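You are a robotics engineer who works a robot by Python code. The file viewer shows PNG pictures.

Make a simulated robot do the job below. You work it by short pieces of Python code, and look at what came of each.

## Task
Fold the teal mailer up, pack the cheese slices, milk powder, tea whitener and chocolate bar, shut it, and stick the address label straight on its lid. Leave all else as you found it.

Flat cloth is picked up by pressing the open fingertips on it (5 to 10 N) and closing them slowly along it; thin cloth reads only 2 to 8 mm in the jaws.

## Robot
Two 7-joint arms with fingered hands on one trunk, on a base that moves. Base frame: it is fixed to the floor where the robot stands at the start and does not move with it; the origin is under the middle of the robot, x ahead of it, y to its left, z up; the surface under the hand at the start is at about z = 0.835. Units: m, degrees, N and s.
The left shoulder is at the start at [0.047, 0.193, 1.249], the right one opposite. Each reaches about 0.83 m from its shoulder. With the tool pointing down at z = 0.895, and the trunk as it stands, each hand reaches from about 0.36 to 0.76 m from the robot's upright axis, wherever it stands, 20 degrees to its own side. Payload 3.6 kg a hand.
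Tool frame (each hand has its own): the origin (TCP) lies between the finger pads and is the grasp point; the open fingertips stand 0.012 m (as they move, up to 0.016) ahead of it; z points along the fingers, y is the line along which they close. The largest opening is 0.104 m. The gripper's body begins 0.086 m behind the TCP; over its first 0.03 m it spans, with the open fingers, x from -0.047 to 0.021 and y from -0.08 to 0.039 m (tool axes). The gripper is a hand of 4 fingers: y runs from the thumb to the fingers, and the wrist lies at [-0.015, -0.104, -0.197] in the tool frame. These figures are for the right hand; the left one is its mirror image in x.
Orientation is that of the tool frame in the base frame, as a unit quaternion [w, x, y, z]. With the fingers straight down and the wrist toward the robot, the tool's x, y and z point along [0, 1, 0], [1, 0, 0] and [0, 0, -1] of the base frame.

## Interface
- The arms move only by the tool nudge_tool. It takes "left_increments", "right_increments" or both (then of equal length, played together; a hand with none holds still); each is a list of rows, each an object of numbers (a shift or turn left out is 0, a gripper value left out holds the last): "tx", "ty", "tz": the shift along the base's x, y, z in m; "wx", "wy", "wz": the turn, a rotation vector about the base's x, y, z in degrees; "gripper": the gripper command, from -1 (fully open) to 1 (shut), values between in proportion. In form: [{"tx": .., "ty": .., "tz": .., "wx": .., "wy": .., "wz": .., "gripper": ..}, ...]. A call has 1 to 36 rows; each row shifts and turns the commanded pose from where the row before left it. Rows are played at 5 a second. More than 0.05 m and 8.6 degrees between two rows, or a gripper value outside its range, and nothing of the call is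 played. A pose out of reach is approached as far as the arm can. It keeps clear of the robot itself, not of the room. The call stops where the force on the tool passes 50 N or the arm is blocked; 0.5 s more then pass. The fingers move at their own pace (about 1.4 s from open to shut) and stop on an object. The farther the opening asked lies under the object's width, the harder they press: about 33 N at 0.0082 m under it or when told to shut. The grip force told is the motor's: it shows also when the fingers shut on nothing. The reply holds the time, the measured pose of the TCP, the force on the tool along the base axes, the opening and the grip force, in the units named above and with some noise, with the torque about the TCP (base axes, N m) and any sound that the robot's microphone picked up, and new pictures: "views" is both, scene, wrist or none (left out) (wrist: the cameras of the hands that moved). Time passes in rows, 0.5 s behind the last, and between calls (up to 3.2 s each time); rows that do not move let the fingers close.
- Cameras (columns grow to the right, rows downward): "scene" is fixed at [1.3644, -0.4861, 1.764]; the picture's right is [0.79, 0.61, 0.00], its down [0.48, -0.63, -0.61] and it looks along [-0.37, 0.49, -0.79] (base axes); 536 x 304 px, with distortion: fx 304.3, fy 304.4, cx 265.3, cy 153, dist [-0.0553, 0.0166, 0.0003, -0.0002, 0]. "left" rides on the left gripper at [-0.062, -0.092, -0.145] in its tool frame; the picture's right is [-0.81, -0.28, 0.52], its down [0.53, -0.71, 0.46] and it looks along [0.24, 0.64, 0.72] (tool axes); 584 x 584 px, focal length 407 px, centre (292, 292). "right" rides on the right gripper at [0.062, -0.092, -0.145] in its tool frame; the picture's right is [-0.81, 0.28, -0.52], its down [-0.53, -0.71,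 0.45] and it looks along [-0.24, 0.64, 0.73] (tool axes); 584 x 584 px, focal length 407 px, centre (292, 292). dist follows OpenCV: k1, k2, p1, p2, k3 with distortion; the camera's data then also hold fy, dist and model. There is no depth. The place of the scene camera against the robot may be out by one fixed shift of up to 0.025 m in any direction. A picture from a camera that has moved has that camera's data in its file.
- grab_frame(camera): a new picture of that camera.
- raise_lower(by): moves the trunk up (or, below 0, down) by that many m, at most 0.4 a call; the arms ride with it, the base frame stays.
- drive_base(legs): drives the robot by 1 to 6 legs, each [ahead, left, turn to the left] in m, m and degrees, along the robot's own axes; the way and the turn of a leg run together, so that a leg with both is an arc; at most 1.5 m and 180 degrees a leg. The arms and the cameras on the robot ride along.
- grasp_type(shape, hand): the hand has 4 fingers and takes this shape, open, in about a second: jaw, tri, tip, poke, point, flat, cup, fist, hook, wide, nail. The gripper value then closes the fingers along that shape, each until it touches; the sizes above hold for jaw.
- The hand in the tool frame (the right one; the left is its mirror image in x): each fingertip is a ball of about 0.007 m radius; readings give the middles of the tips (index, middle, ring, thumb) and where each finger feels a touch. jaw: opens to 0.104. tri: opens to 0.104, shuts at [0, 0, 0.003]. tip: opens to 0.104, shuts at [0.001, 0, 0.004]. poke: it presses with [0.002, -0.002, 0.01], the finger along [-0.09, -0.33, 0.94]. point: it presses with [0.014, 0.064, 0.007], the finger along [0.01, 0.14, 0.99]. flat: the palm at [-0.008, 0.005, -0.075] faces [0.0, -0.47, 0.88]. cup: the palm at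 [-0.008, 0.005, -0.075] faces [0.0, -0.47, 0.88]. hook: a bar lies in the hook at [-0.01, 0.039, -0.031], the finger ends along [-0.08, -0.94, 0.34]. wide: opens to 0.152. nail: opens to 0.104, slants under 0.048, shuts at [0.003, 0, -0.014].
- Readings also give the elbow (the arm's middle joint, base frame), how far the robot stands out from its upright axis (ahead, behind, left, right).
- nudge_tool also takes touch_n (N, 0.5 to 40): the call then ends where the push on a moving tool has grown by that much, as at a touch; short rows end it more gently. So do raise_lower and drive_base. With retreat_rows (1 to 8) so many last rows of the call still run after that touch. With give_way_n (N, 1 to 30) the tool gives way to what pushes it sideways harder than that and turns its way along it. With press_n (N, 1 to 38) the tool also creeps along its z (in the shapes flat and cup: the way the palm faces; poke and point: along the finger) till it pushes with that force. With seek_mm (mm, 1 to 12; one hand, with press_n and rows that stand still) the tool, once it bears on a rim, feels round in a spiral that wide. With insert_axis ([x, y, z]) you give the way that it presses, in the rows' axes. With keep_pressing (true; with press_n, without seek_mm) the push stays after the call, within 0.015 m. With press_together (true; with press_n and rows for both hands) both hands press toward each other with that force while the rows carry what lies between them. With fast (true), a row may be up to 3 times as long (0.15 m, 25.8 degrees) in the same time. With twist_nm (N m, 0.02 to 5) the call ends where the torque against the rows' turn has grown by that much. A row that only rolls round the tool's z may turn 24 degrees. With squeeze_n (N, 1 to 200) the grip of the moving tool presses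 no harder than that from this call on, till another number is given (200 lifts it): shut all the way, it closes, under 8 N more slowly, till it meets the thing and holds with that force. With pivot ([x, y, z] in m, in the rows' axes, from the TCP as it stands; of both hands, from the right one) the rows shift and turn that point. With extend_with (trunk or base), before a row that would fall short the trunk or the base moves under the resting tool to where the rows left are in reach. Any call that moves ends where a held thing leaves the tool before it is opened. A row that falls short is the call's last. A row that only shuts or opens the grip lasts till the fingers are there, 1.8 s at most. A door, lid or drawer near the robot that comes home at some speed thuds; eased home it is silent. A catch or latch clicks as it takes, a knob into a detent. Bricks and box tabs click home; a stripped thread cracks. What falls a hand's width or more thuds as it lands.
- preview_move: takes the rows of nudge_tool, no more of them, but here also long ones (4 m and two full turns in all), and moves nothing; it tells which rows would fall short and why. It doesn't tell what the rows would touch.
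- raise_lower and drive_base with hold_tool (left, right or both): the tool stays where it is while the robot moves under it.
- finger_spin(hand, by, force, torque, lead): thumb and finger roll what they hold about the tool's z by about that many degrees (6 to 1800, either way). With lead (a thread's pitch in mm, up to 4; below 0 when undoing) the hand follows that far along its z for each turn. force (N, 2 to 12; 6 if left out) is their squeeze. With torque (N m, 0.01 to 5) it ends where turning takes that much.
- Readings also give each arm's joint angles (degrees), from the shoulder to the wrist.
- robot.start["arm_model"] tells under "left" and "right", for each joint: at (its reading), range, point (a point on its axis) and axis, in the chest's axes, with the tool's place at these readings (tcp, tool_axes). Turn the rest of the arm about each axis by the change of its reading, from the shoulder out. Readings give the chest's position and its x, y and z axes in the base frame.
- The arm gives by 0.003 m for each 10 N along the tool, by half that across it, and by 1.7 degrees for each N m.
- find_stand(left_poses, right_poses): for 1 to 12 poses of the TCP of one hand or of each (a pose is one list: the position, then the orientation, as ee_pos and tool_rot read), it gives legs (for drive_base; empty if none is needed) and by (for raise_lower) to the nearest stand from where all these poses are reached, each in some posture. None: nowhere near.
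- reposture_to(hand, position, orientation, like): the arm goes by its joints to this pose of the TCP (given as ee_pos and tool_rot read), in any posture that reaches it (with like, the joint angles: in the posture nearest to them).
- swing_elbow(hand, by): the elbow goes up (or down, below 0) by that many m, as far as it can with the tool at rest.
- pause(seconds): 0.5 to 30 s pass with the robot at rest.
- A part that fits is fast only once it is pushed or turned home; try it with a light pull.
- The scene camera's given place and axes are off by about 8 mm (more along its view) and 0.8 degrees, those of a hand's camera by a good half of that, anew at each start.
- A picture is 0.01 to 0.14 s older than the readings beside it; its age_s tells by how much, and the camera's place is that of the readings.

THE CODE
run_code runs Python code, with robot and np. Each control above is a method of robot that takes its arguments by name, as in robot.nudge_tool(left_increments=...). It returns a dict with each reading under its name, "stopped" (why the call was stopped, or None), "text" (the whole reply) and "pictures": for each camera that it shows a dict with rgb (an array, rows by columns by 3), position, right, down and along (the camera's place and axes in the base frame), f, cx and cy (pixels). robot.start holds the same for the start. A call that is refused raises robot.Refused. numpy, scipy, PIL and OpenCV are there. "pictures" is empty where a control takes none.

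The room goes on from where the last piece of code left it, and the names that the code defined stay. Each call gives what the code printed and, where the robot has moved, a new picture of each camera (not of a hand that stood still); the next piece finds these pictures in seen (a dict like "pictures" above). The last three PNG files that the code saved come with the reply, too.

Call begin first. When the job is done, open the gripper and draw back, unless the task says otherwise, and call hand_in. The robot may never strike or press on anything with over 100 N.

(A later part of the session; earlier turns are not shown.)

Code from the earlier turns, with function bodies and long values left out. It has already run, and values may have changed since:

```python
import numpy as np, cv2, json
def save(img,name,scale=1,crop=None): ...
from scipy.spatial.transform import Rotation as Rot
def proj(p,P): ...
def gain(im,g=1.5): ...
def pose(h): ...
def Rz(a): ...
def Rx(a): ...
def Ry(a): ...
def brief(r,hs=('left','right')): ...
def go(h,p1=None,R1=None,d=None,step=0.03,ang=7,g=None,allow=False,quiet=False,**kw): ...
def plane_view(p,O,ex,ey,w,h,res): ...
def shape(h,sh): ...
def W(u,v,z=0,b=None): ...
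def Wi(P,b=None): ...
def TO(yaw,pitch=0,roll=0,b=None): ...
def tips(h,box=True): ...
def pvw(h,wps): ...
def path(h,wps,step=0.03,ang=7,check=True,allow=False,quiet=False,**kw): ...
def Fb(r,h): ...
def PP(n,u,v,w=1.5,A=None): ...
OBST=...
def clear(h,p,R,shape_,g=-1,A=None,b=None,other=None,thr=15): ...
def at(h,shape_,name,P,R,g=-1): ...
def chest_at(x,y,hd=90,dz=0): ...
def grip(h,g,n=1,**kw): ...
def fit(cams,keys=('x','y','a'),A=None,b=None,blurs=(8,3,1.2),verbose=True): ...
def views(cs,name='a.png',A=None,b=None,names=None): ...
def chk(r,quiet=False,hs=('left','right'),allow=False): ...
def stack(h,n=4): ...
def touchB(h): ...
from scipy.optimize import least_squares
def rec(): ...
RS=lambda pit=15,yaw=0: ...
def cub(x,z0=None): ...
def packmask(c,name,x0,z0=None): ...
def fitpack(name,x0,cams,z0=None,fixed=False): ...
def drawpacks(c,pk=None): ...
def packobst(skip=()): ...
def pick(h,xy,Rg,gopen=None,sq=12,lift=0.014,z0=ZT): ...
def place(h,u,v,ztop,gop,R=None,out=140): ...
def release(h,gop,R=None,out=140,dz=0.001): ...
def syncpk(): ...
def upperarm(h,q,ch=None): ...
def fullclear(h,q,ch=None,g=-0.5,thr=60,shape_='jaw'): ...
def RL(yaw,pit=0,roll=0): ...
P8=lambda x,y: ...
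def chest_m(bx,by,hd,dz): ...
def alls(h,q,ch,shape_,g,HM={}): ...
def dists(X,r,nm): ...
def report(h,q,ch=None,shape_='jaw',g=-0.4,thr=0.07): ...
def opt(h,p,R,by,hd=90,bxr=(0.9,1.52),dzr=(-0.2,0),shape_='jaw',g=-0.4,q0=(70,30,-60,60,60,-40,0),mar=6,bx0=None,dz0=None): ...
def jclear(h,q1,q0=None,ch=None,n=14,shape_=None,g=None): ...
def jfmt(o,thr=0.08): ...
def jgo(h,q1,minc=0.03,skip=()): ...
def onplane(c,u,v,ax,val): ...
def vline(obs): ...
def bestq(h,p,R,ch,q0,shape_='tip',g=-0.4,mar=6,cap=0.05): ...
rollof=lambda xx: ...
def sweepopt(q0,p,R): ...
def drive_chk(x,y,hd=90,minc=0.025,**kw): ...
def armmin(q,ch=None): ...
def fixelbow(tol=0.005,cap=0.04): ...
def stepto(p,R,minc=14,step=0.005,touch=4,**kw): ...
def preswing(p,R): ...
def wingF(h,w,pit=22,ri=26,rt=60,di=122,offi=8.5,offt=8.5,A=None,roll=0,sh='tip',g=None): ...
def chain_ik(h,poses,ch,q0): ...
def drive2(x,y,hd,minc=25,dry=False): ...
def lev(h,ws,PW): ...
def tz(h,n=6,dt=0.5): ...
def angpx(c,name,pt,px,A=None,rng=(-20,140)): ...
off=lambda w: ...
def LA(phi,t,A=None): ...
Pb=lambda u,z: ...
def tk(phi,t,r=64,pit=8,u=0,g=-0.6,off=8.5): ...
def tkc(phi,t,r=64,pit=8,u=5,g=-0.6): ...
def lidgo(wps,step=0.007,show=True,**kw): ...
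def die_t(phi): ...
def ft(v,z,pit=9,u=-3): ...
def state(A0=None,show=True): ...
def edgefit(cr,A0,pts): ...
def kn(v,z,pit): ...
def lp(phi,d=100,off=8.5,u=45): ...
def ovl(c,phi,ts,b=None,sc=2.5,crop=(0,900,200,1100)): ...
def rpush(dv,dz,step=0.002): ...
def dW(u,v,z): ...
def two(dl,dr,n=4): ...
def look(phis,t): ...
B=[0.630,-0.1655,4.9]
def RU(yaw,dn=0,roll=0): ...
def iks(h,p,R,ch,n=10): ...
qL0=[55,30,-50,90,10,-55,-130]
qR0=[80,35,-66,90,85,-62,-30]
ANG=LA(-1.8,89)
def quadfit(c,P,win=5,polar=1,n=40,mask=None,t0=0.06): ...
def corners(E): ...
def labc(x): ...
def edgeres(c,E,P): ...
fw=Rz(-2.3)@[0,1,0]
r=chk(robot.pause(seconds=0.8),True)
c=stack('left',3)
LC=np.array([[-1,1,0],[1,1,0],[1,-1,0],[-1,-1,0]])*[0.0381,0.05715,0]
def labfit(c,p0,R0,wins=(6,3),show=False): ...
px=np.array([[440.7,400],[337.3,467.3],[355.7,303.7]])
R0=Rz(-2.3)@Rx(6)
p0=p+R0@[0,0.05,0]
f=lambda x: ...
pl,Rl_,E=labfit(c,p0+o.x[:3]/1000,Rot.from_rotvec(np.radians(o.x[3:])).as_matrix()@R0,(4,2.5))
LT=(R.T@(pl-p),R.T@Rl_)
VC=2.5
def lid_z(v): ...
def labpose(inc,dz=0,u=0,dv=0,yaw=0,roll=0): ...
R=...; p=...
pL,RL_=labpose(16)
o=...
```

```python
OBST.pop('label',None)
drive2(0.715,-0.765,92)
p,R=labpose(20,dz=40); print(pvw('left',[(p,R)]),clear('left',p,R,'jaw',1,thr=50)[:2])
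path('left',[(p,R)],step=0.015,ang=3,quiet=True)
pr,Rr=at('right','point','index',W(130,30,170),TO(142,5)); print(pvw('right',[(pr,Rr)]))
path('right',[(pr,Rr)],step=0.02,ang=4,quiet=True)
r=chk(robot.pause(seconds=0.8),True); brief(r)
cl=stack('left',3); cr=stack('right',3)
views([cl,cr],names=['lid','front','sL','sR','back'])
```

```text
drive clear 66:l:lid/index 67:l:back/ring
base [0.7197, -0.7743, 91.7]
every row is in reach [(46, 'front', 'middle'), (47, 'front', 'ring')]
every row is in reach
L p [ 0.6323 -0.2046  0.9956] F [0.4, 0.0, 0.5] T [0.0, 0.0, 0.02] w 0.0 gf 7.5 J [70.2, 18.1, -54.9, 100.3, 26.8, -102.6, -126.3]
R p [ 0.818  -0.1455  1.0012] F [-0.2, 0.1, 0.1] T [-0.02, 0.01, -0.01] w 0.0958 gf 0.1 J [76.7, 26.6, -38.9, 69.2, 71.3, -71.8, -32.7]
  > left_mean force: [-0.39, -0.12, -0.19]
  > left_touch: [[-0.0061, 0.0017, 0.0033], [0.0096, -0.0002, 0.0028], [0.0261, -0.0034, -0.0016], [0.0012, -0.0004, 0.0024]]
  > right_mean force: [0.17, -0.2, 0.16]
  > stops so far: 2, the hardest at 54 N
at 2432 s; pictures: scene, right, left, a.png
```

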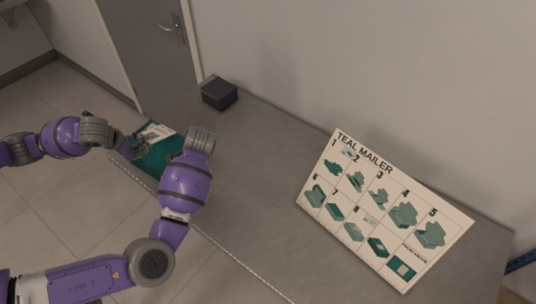

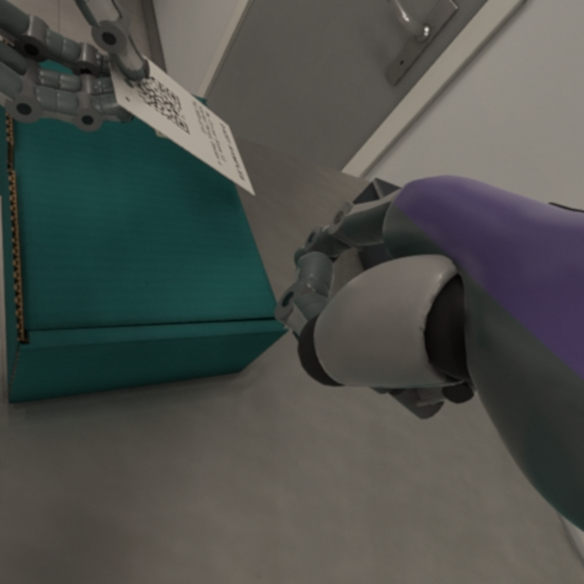

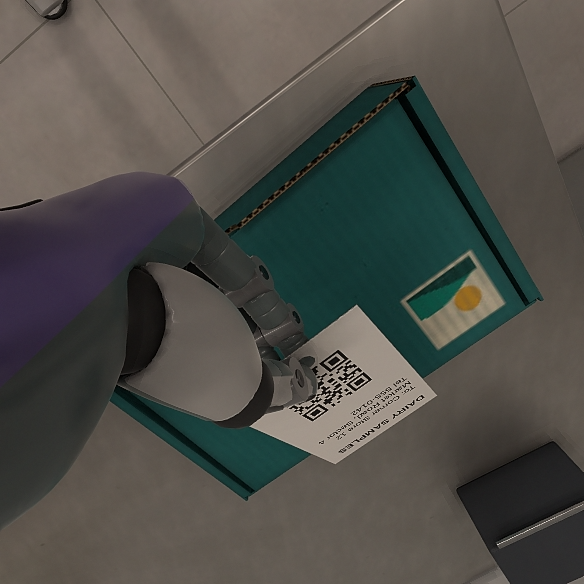

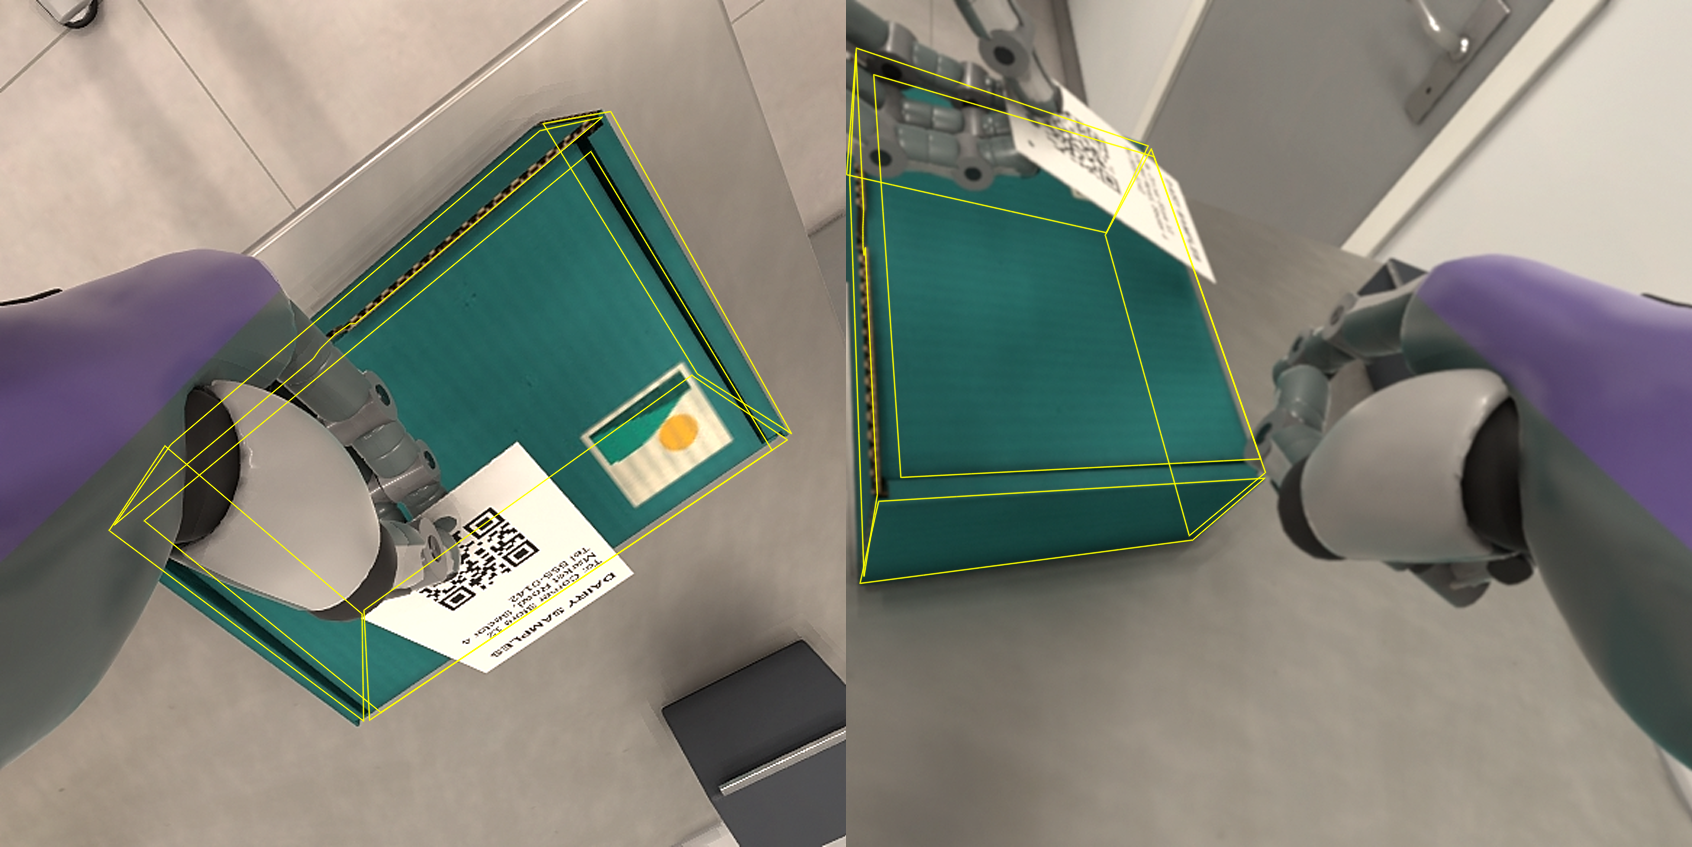

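```python
def topview(c,z=84,res=0.25,ext=(150,110),b=None,g=1.8):
    b=b or B; O=W(-ext[0],ext[1],z,b); ex=W(1,0,0,b)-W(0,0,0,b); ey=W(0,-1,0,b)-W(0,0,0,b)
    im=gain(plane_view(c,O,ex,ey,2*ext[0],2*ext[1],res),g).copy()
    for u in range(-140,141,10):
        x=int((u+ext[0])/res); cv2.line(im,(x,0),(x,14 if u%50 else 30),(255,255,0),1); cv2.line(im,(x,im.shape[0]-(14 if u%50 else 30)),(x,im.shape[0]),(255,255,0),1)
    for v in range(-100,101,10):
        y=int((ext[1]-v)/res); cv2.line(im,(0,y),(14 if v%50 else 30,y),(255,255,0),1); cv2.line(im,(im.shape[1]-(14 if v%50 else 30),y),(im.shape[1],y),(255,255,0),1)
    return im
def rect(im,u0,u1,v0,v1,res=0.25,ext=(150,110),col=(255,0,255)):
    cv2.rectangle(im,(int(round((u0+ext[0])/res)),int(round((ext[1]-v1)/res))),(int(round((u1+ext[0])/res)),int(round((ext[1]-v0)/res))),col,1); return im
A5=dict(ANG); A5['back']=90; A5['lid']=91.8; A5['front']=90
A6,bl=fit([cl],keys=('x','y','a'),A=A5,blurs=(3,1.5,1)); A7,br=fit([cr],keys=('x','y','a'),A=A5,blurs=(3,1.5,1))
save(rect(topview(cl,b=bl),-130,130,-83,83),'a.png',1); save(rect(topview(cr,b=br),-130,130,-83,83),'b.png',1)
p,R=pose('left'); pl,Rl_,E=labfit(cl,p+R@LT[0],R@LT[1],(7,3))
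LT=(R.T@(pl-p),R.T@Rl_); print(np.round((LC@LT[1].T+LT[0])*1000,1)); print(np.round(Wi(LC@Rl_.T+pl,bl),1))
```

```text
fit [ 0.6336 -0.1674  5.3168] {'front': 90.0, 'back': 90.0, 'wR': 91.0, 'lid': 91.8, 'efL': 90.0, 'efR': 90.0, 'ebR': 90.0, 'sR': 90.0, 'ebL': 90.0, 'sL': 90.0, 'tL': 88.0, 'iL': 92.0, 'tR': 90.0, 'iR': 90.0, 'tuck': 89.0, 'wL': 92.5}
fit [ 0.631  -0.1674  4.9225] {'front': 90.0, 'back': 90.0, 'wR': 91.0, 'lid': 91.8, 'efL': 90.0, 'efR': 90.0, 'ebR': 90.0, 'sR': 90.0, 'ebL': 90.0, 'sL': 90.0, 'tL': 88.0, 'iL': 92.0, 'tR': 90.0, 'iR': 90.0, 'tuck': 89.0, 'wL': 92.5}
edges [40, 31, 21, 40] rms 0.11
[[-36.   -5.9 105.2]
 [ 39.7 -14.6 104.4]
 [ 39.3  -7.6  -9.7]
 [-36.4   1.1  -8.9]]
[[-39.   62.6 124. ]
 [ 37.2  61.7 125.3]
 [ 35.1 -44.5 167.6]
 [-41.1 -43.6 166.2]]
at 2432 s; pictures: a.png, b.png
```

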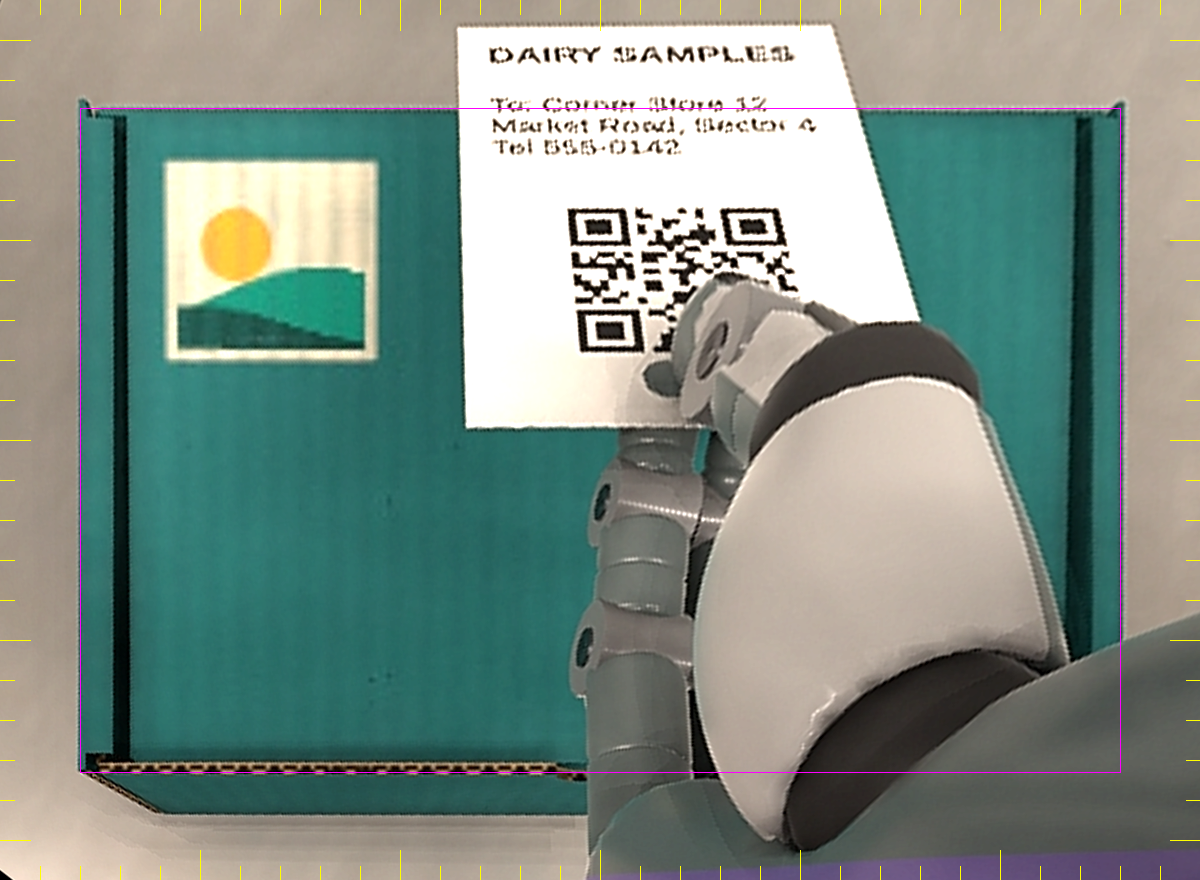

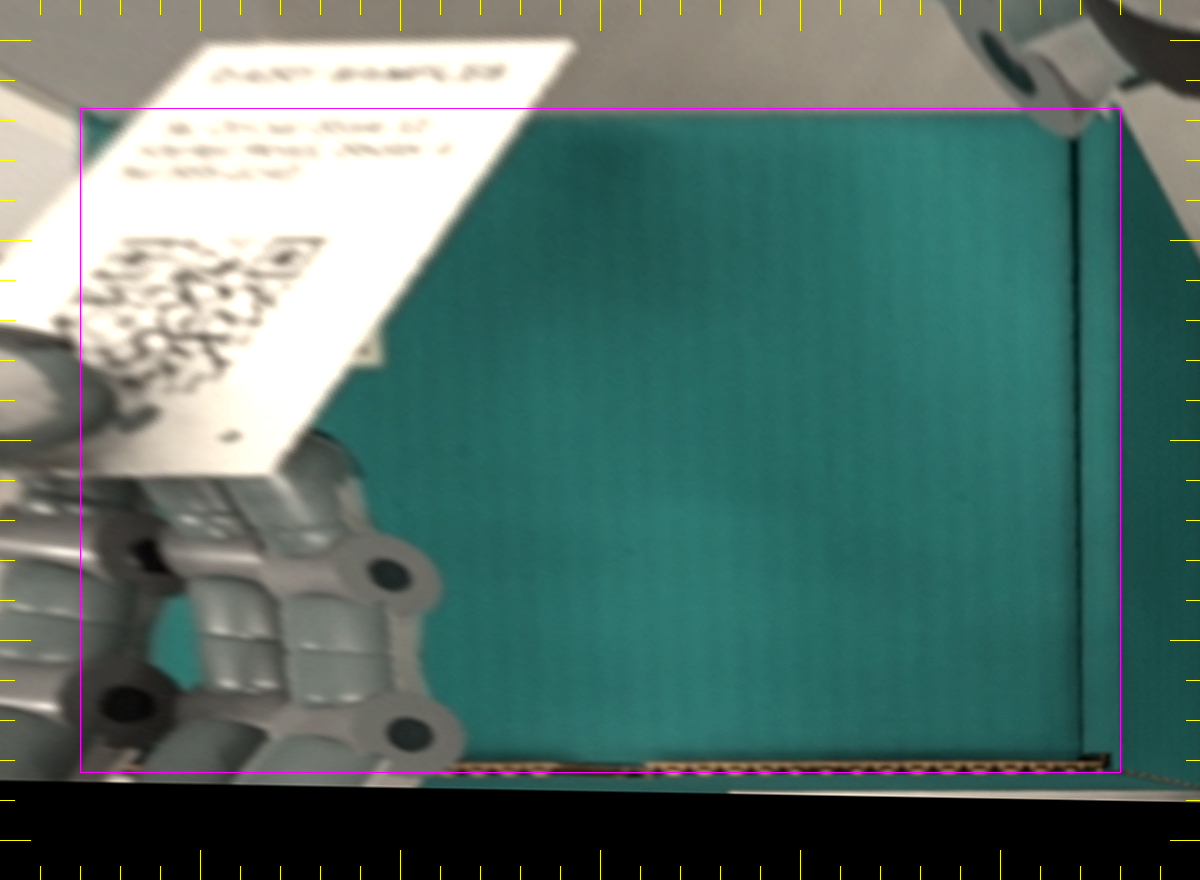

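```python
ANG=A5; B=bl; VC=1.5
def lid_z(v): return 81.7+(v+53)*0.028
def meas(refit=True):
    global LT,B
    c=stack('left',3)
    if refit: _,B=fit([c],keys=('x','y','a'),blurs=(1.5,1),verbose=False)
    p,R=c['tool'] if isinstance(c['tool'],tuple) else pose('left')
    pl,Rl_,E=labfit(c,p+R@LT[0],R@LT[1],(5,3)); LT=(R.T@(pl-p),R.T@Rl_)
    Q=Wi(LC@Rl_.T+pl); e=Rot.from_matrix(Rz(B[2]).T@Rl_).as_euler('ZXY',degrees=True)
    print('B',np.round(B,4),'corners',np.round(Q,1).tolist(),'yaw,pitch,roll',np.round(e,1)); return c,Q
p,R=labpose(19,dz=9,u=0.5); print(clear('left',p,R,'jaw',1,thr=50)[:2])
path('left',[(p,R)],step=0.006,ang=2,quiet=True); r=chk(robot.pause(seconds=0.8),True)
c,Q=meas(); save(rect(topview(c,z=85),-37.6,38.6,-55.6,58.6),'a.png',1)
```

```text
[(9, 'front', 'middle'), (10, 'front', 'ring')]
edges [40, 30, 21, 40] rms 0.1
B [ 0.6328 -0.1672  5.1379] corners [[-39.1, 56.5, 92.0], [37.1, 56.9, 91.8], [37.7, -50.8, 130.0], [-38.5, -51.2, 130.2]] yaw,pitch,roll [  0.3 -19.5   0.1]
at 2435 s; pictures: scene, left, a.png
```

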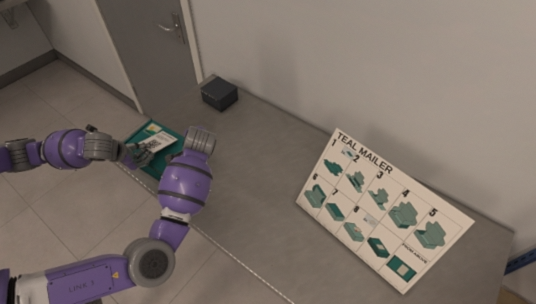

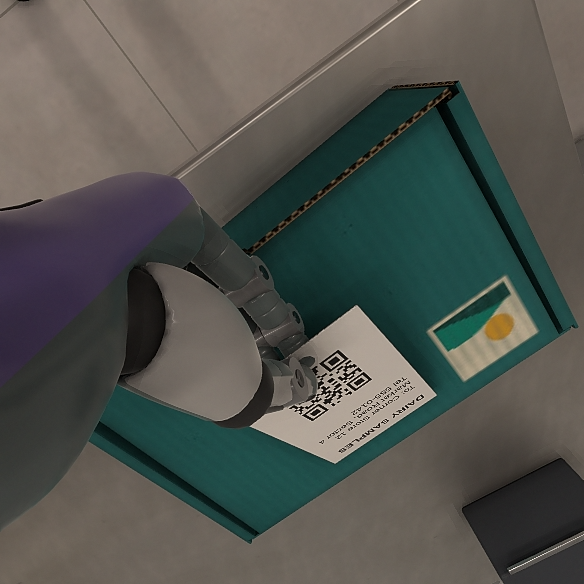

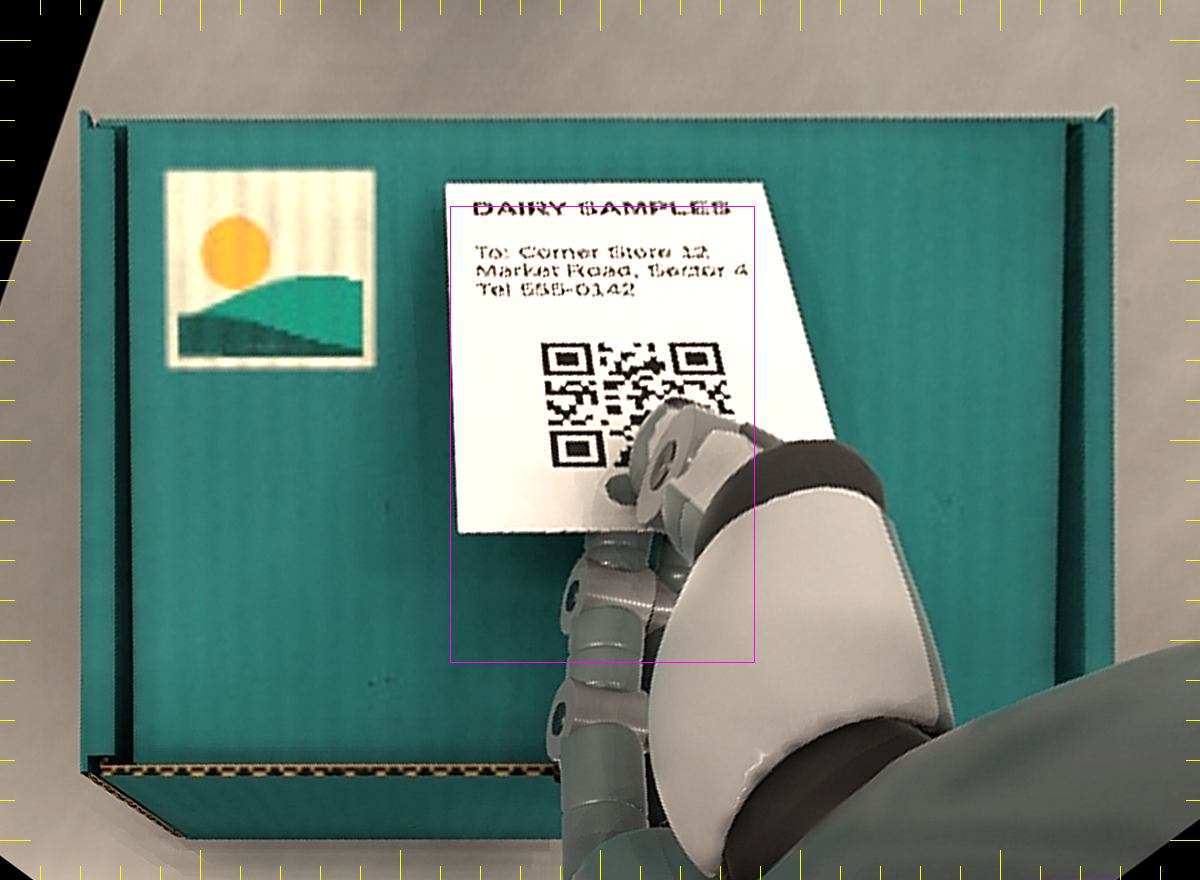

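```python
Rr=TO(140,3,b=br)
def rp(u,v,z): return at('right','point','index',W(u,v,z,br),Rr)
w=[rp(60,55,150),rp(0,54,120)]
print(pvw('right',w+[rp(0,54,88)]),[a for a in clear('right',*w[-1],'point',-1,other=(*pose('left'),'jaw',0.8),thr=70) if a[1]=='other'][:3])
path('right',w,step=0.012,ang=3,quiet=True)
r=chk(robot.pause(seconds=0.8),True); brief(r); print(np.round(Wi(tips('right',False)[0],br),1),tips('right')[0])
c=stack('left',3); cr=stack('right',3)
im=cv2.resize(gain(c['rgb'],1.6),None,fx=4,fy=4,interpolation=cv2.INTER_CUBIC)
P=W(*Wi(tips('right',False)[0],br)); uv=(proj(c,P[None])[0]+.5)*4-.5; cv2.circle(im,tuple(np.round(uv).astype(int)),int(0.007*406.8/np.linalg.norm(P-c['position'])*4),(255,255,0),1)
save(np.rot90(im[1200:2336,1000:2200],2).copy(),'a.png',1); save(gain(cr['rgb'],1.5),'b.png',2)
```

```text
every row is in reach [(47, 'other', 'cam'), (51, 'other', 'thumb'), (56, 'other', 'thumb_tip')]
L p [ 0.635  -0.2109  0.9604] F [-0.8, 0.6, 1.2] T [-0.03, 0.01, 0.05] w 0.0 gf 8.2 J [66.7, 18.4, -58.9, 100.0, 21.1, -98.7, -123.2]
R p [ 0.6819 -0.1375  0.951 ] F [0.0, 0.7, -0.3] T [0.03, -0.02, 0.0] w 0.0958 gf 0.0 J [78.5, 8.7, -46.3, 57.0, 58.5, -63.0, -23.7]
  > left_mean force: [0.27, -0.39, 0.17]
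  > left_touch: [[-0.0075, 0.0014, 0.0044], [0.0105, -0.0011, 0.0036], [0.0273, -0.0022, -0.0007], [0.0016, 0.0005, 0.0027]]
  > right_mean force: [0.16, -0.12, 0.25]
  > stops so far: 2, the hardest at 54 N
[ -3.3  54.7 119.4] [ -4.9  54.6 119.4]
at 2439 s; pictures: scene, right, a.png, b.png
```

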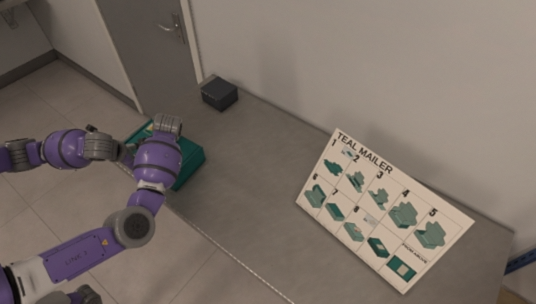

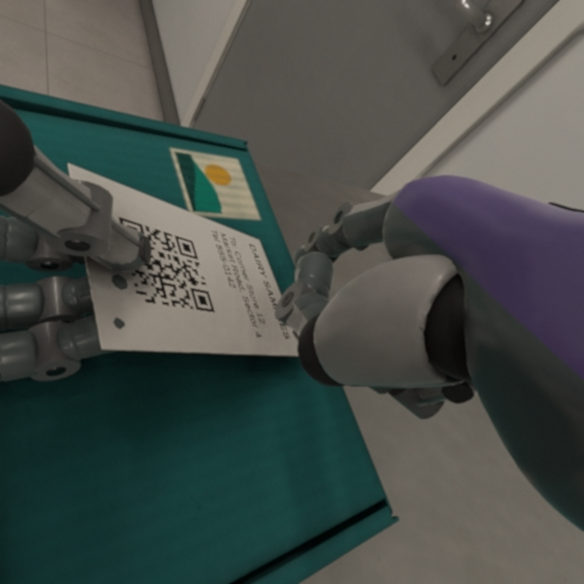

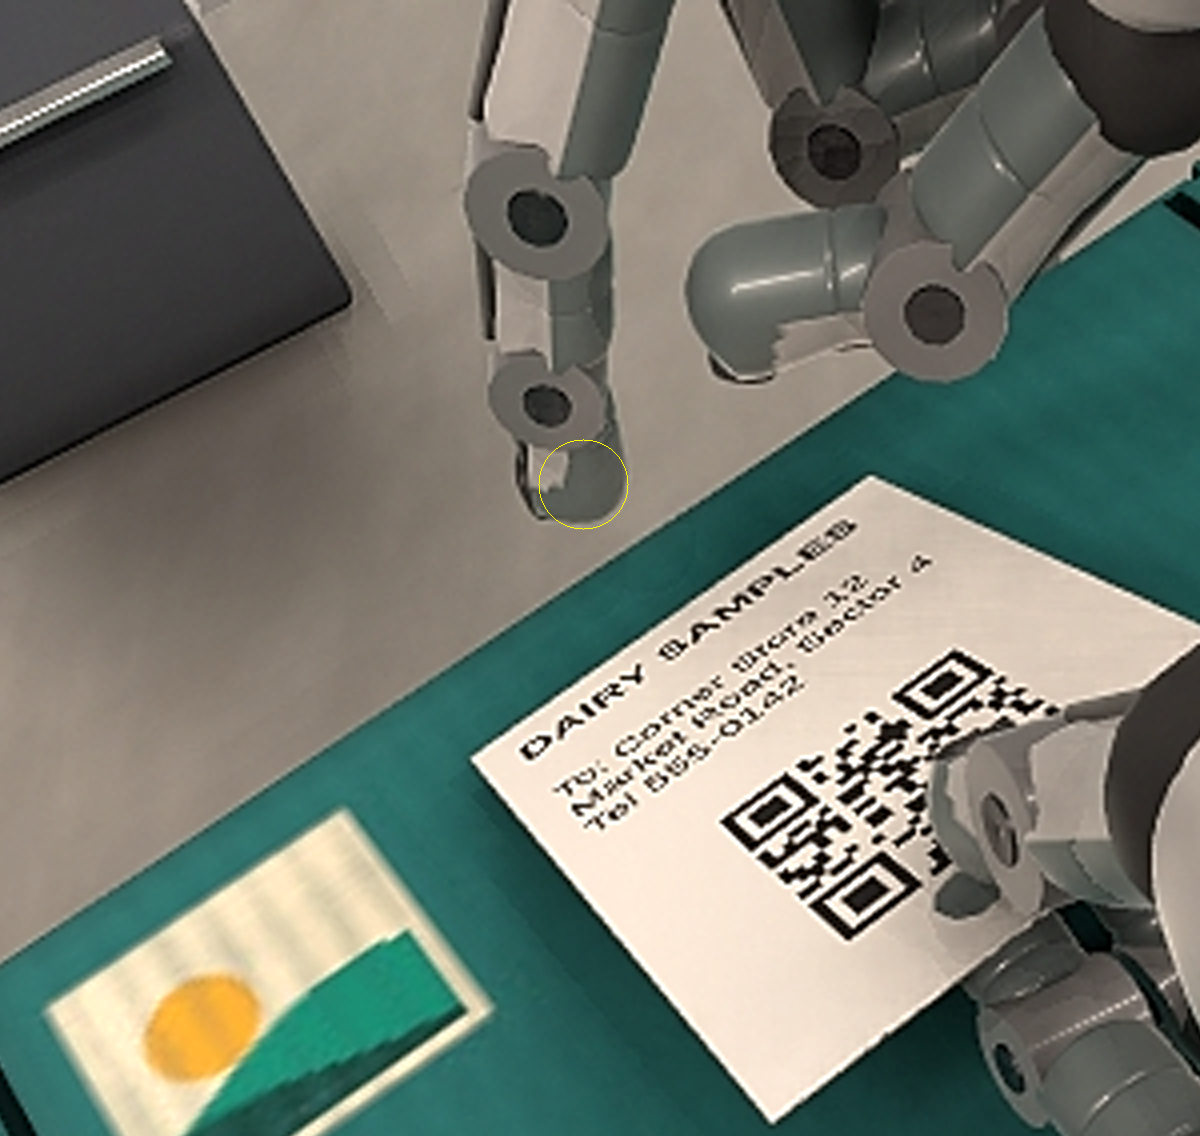

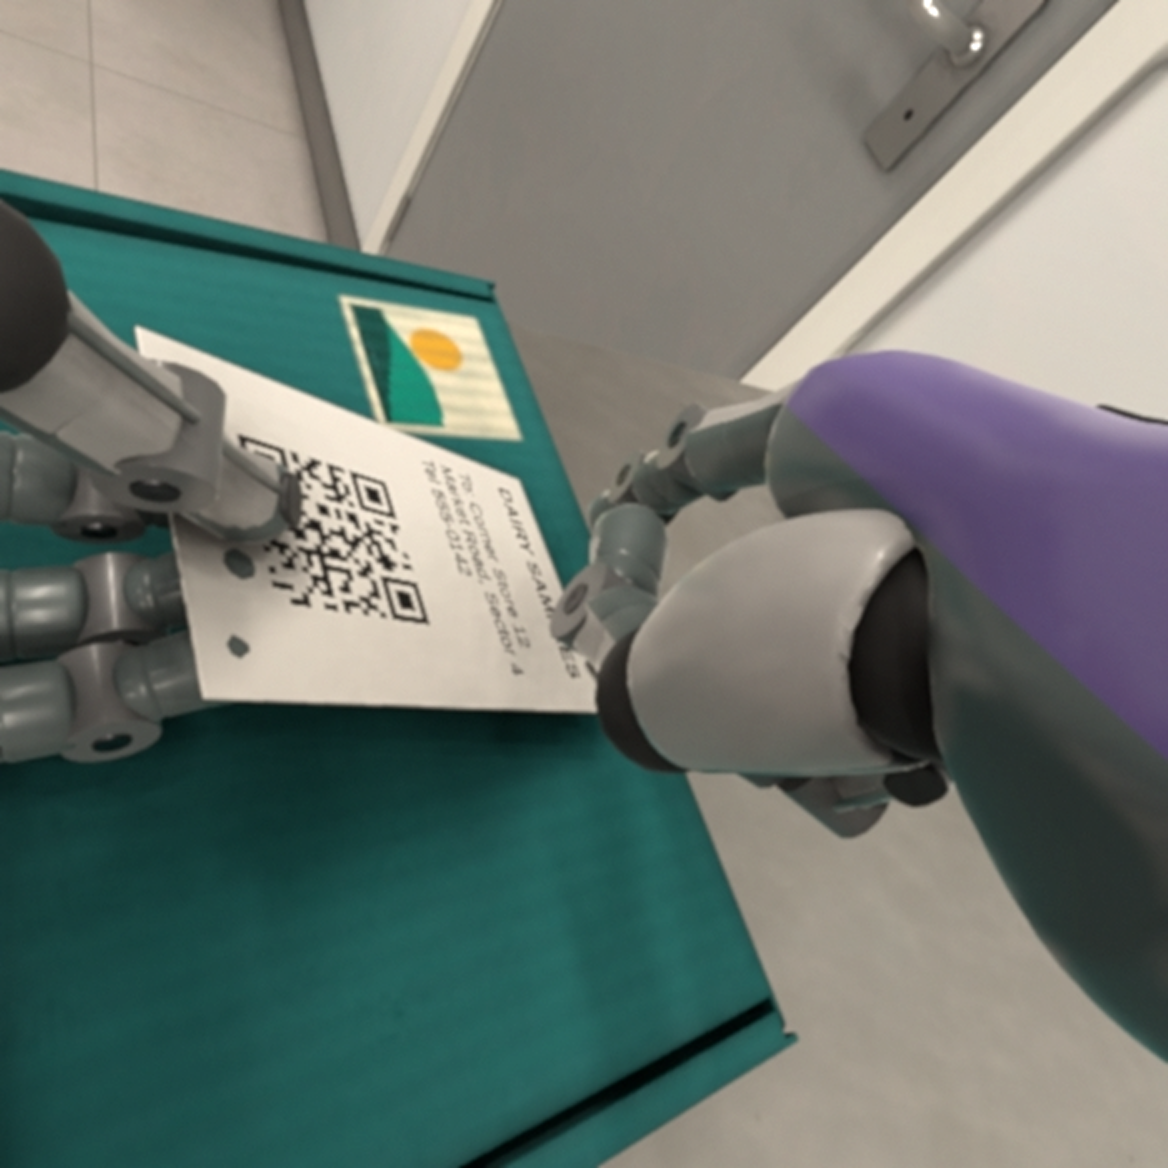

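```python
def lid_z(v): return 80.7+(v+53)*0.024
VC=1.0
p,R=labpose(21,dz=3,u=0); print(clear('left',p,R,'jaw',1,thr=50)[:2])
path('left',[(p,R)],step=0.003,ang=1,quiet=True); r=chk(robot.pause(seconds=0.8),True); print(Fb(r,'left'))
c,Q=meas(False); save(rect(topview(c,z=83.3),-38.1,38.1,-56.2,58.2),'a.png',1)
```

```text
[(8, 'front', 'middle'), (9, 'front', 'ring')]
[-0.   0.  -0.2]
edges [40, 28, 22, 40] rms 0.09
B [ 0.6328 -0.1672  5.1379] corners [[-35.4, 57.1, 85.7], [40.8, 56.9, 85.6], [40.5, -49.7, 126.9], [-35.7, -49.5, 127.1]] yaw,pitch,roll [ -0.1 -21.2   0.1]
at 2440 s; pictures: scene, left, a.png
```

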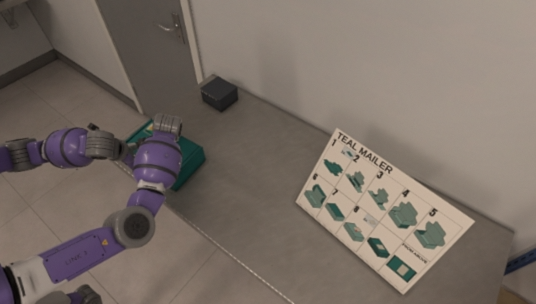

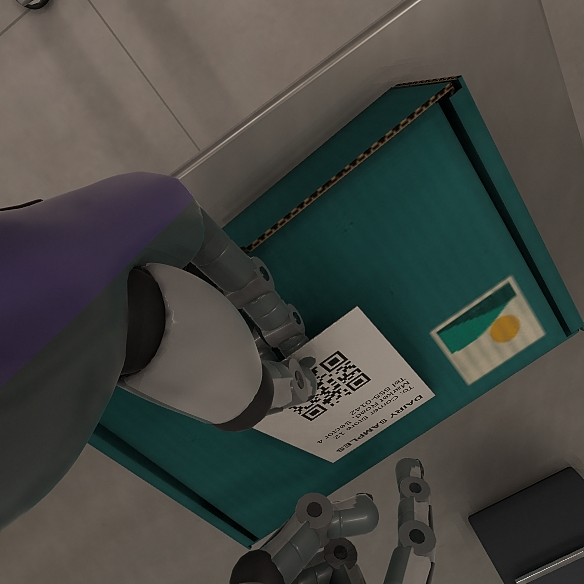

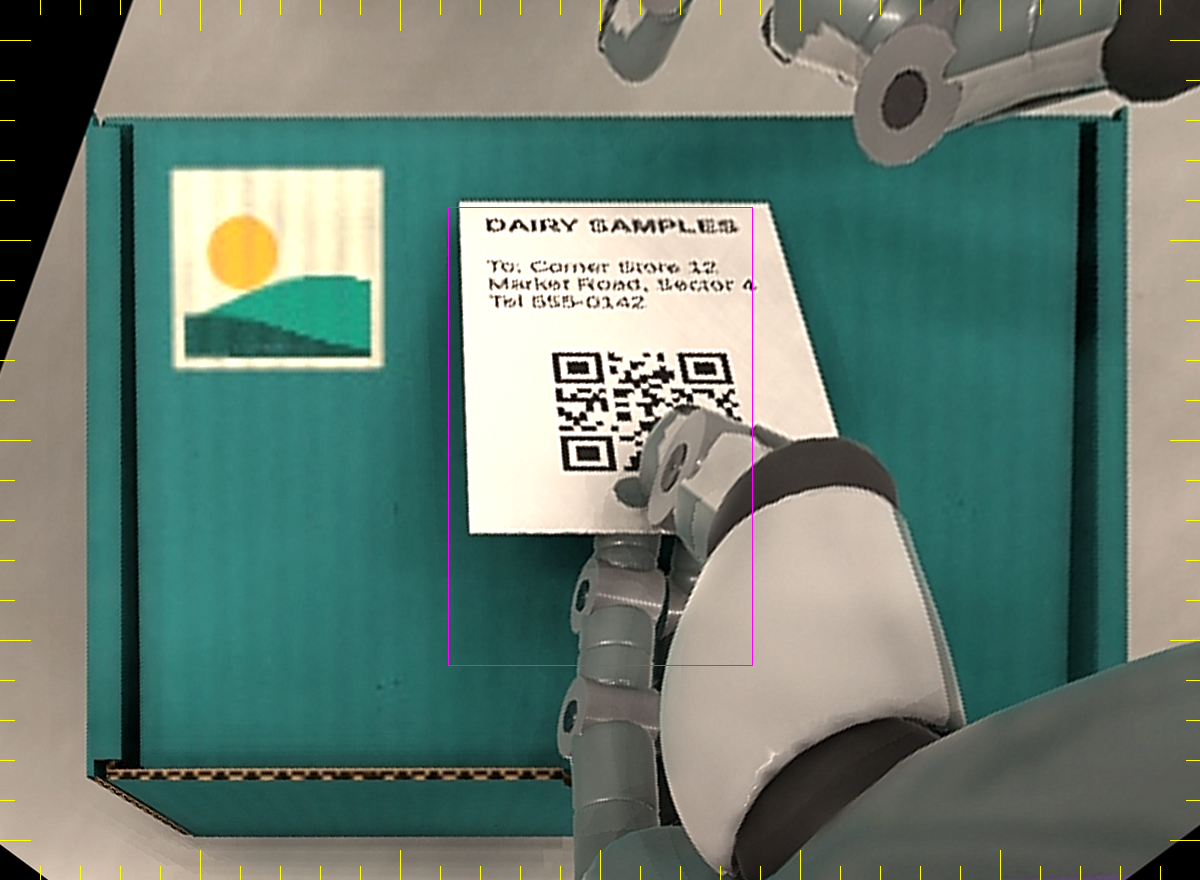

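```python
go('left',d=dW(-0.8,0,-2.5),step=0.001,quiet=True); r=chk(robot.pause(seconds=0.6),True); print(Fb(r,'left'))
c,Q=meas(False)
t0=Wi(tips('right',False)[0],br); p0,_=pose('right')
tgt=np.array([0,52.5,102]); go('right',d=dW(*(tgt-t0)),step=0.005,quiet=True); r=chk(robot.pause(seconds=0.6),True); print(np.round(Wi(tips('right',False)[0],br),1),Fb(r,'right'))
r=go('right',d=[0,0,-0.013],step=0.001,quiet=True,touch_n=2.0,allow=True); print(r.get('stopped'))
r=chk(robot.pause(seconds=0.8),True); print(np.round(Wi(tips('right',False)[0],br),1),Fb(r,'right'),Fb(r,'left'),touchB('right'))
c,Q=meas(False); save(rect(topview(c,z=83.3),-38.1,38.1,-56.2,58.2),'a.png',1)
```

```text
[-0.1  0.2  0.4]
edges [22, 28, 22, 20] rms 0.59
B [ 0.6328 -0.1672  5.1379] corners [[-36.5, 55.1, 83.3], [39.6, 52.2, 86.0], [34.0, -53.0, 130.2], [-42.1, -50.1, 127.5]] yaw,pitch,roll [ -3.  -22.8  -2.2]
[  2.4  50.2 102.9] [ 0.2 -0.1  0.2]
R p [ 0.6888 -0.139   0.9223] F [0.3, -0.7, 1.4] T [0.06, 0.09, -0.03] w 0.0003 gf 0.2 J [76.1, 8.7, -46.1, 55.1, 58.7, -60.1, -26.6]
STOPPED: stopped in row 14 (right hand): the force on the tool changed by as much as was asked; the commanded pose now lies on the row's line, as far along as the tool got
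  > left_touch: [[-0.0075, 0.0014, 0.0033], [0.0103, -0.0006, 0.0028], [0.0257, -0.0025, -0.0012], [0.0002, 0.0, 0.0025]]
  > right_touch: [[0.0149, 0.0618, 0.0051], -, -, -]
  > right joints allow a turn about the tool's z of: [50.0, -20.0]
  > stops so far: 2, the hardest at 54 N
  > stopped in row 14 (right hand): the force on the tool changed by as much as was asked; the commanded pose now lies on the row's line, as far along as the tool got
stopped in row 14 (right hand): the force on the tool changed by as much as was asked; the commanded pose now lies on the row's line, as far along as the tool got
[ 3.4 52.7 90.7] [0.1 0.2 1.3] [ 0.1  0.  -0.1] [[1.5, 50.6, 84.8], None, None, None]
edges [25, 26, 20, 40] rms 0.68
B [ 0.6328 -0.1672  5.1379] corners [[-38.8, 53.6, 84.0], [37.4, 52.9, 84.2], [36.2, -52.2, 129.1], [-39.9, -51.5, 129.0]] yaw,pitch,roll [ -0.6 -23.2  -0.1]
at 2448 s; pictures: scene, right, left, a.png
```

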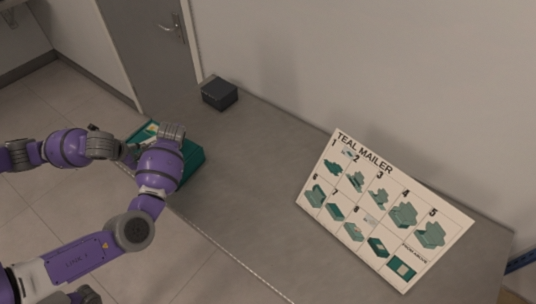

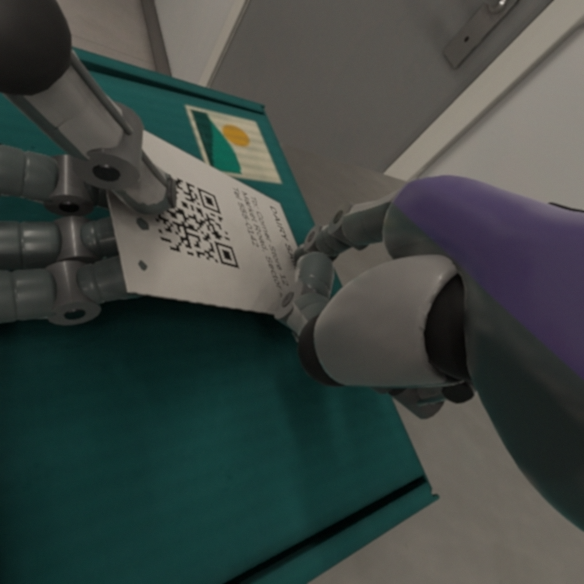

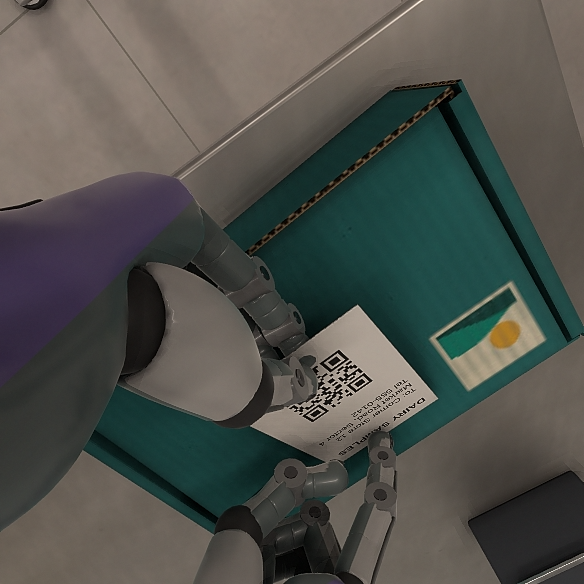

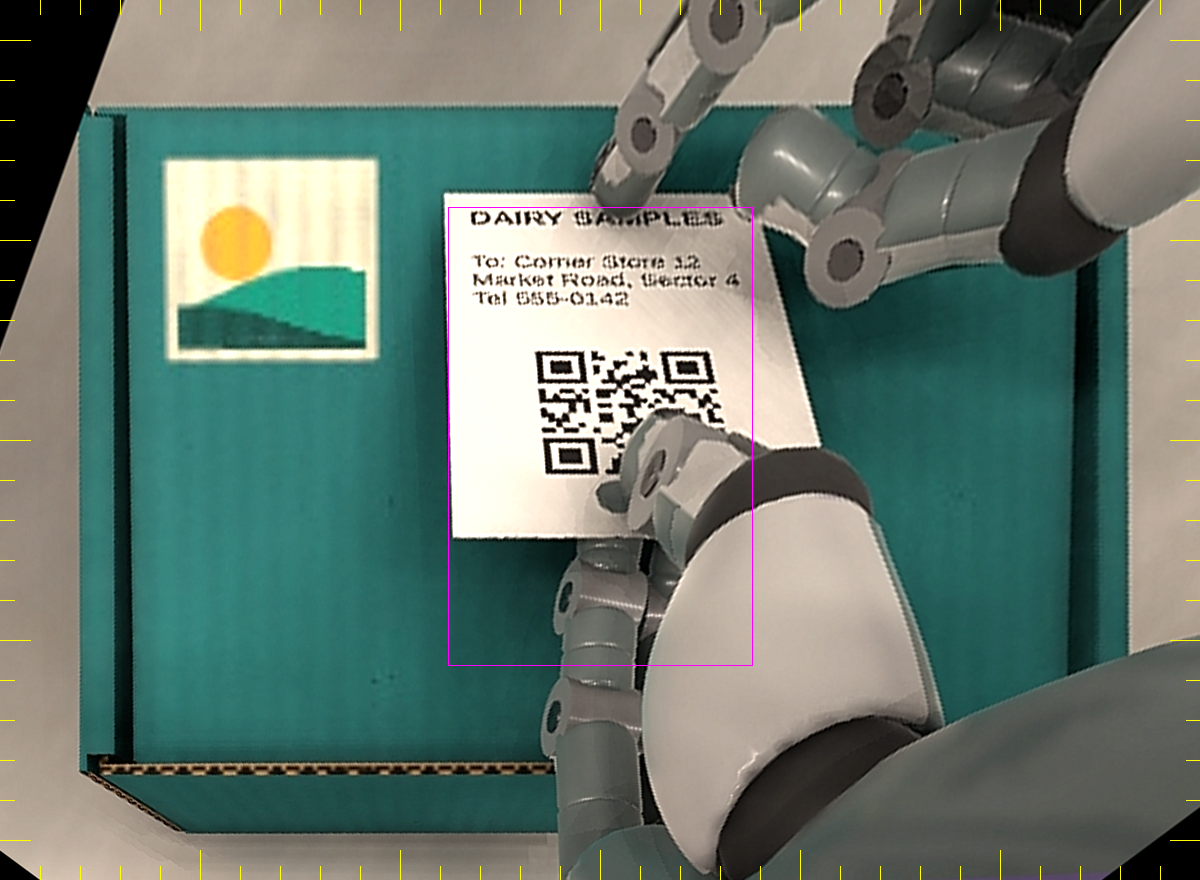

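```python
r=go('right',d=[0,0,-0.0012],step=0.0006,quiet=True); r=chk(robot.pause(seconds=1.0),True); print(np.round(Wi(tips('right',False)[0],br),1),Fb(r,'right'),Fb(r,'left'))
if Fb(r,'right')[2]<2.8:
    r=go('right',d=[0,0,-0.001],step=0.0005,quiet=True); r=chk(robot.pause(seconds=1.0),True); print(np.round(Wi(tips('right',False)[0],br),1),Fb(r,'right'),Fb(r,'left'))
r=grip('left',0.82,3); r=chk(robot.pause(seconds=1.0),True); print(r['left_grip_width'],Fb(r,'right'),Fb(r,'left'),tips('left'))
c=stack('left',3); cr=stack('right',3); save(rect(topview(c,z=83.3),-38.1,38.1,-56.2,58.2),'a.png',1); save(gain(cr['rgb'],1.5)[50:420,:400].copy(),'b.png',3)
```

```text
[ 1.4 52.6 91.4] [0.3 0.7 2.9] [-0.2 -0.1  0.4]
0.0073 [0.  0.7 2.8] [ 0.  -0.1 -0.2] [[ -9.4 -43.5 107.2]
 [  6.9 -43.6 106.8]
 [ 24.7 -46.5 107.3]
 [ -1.3 -34.9 128.4]]
at 2452 s; pictures: scene, left, a.png, b.png
```

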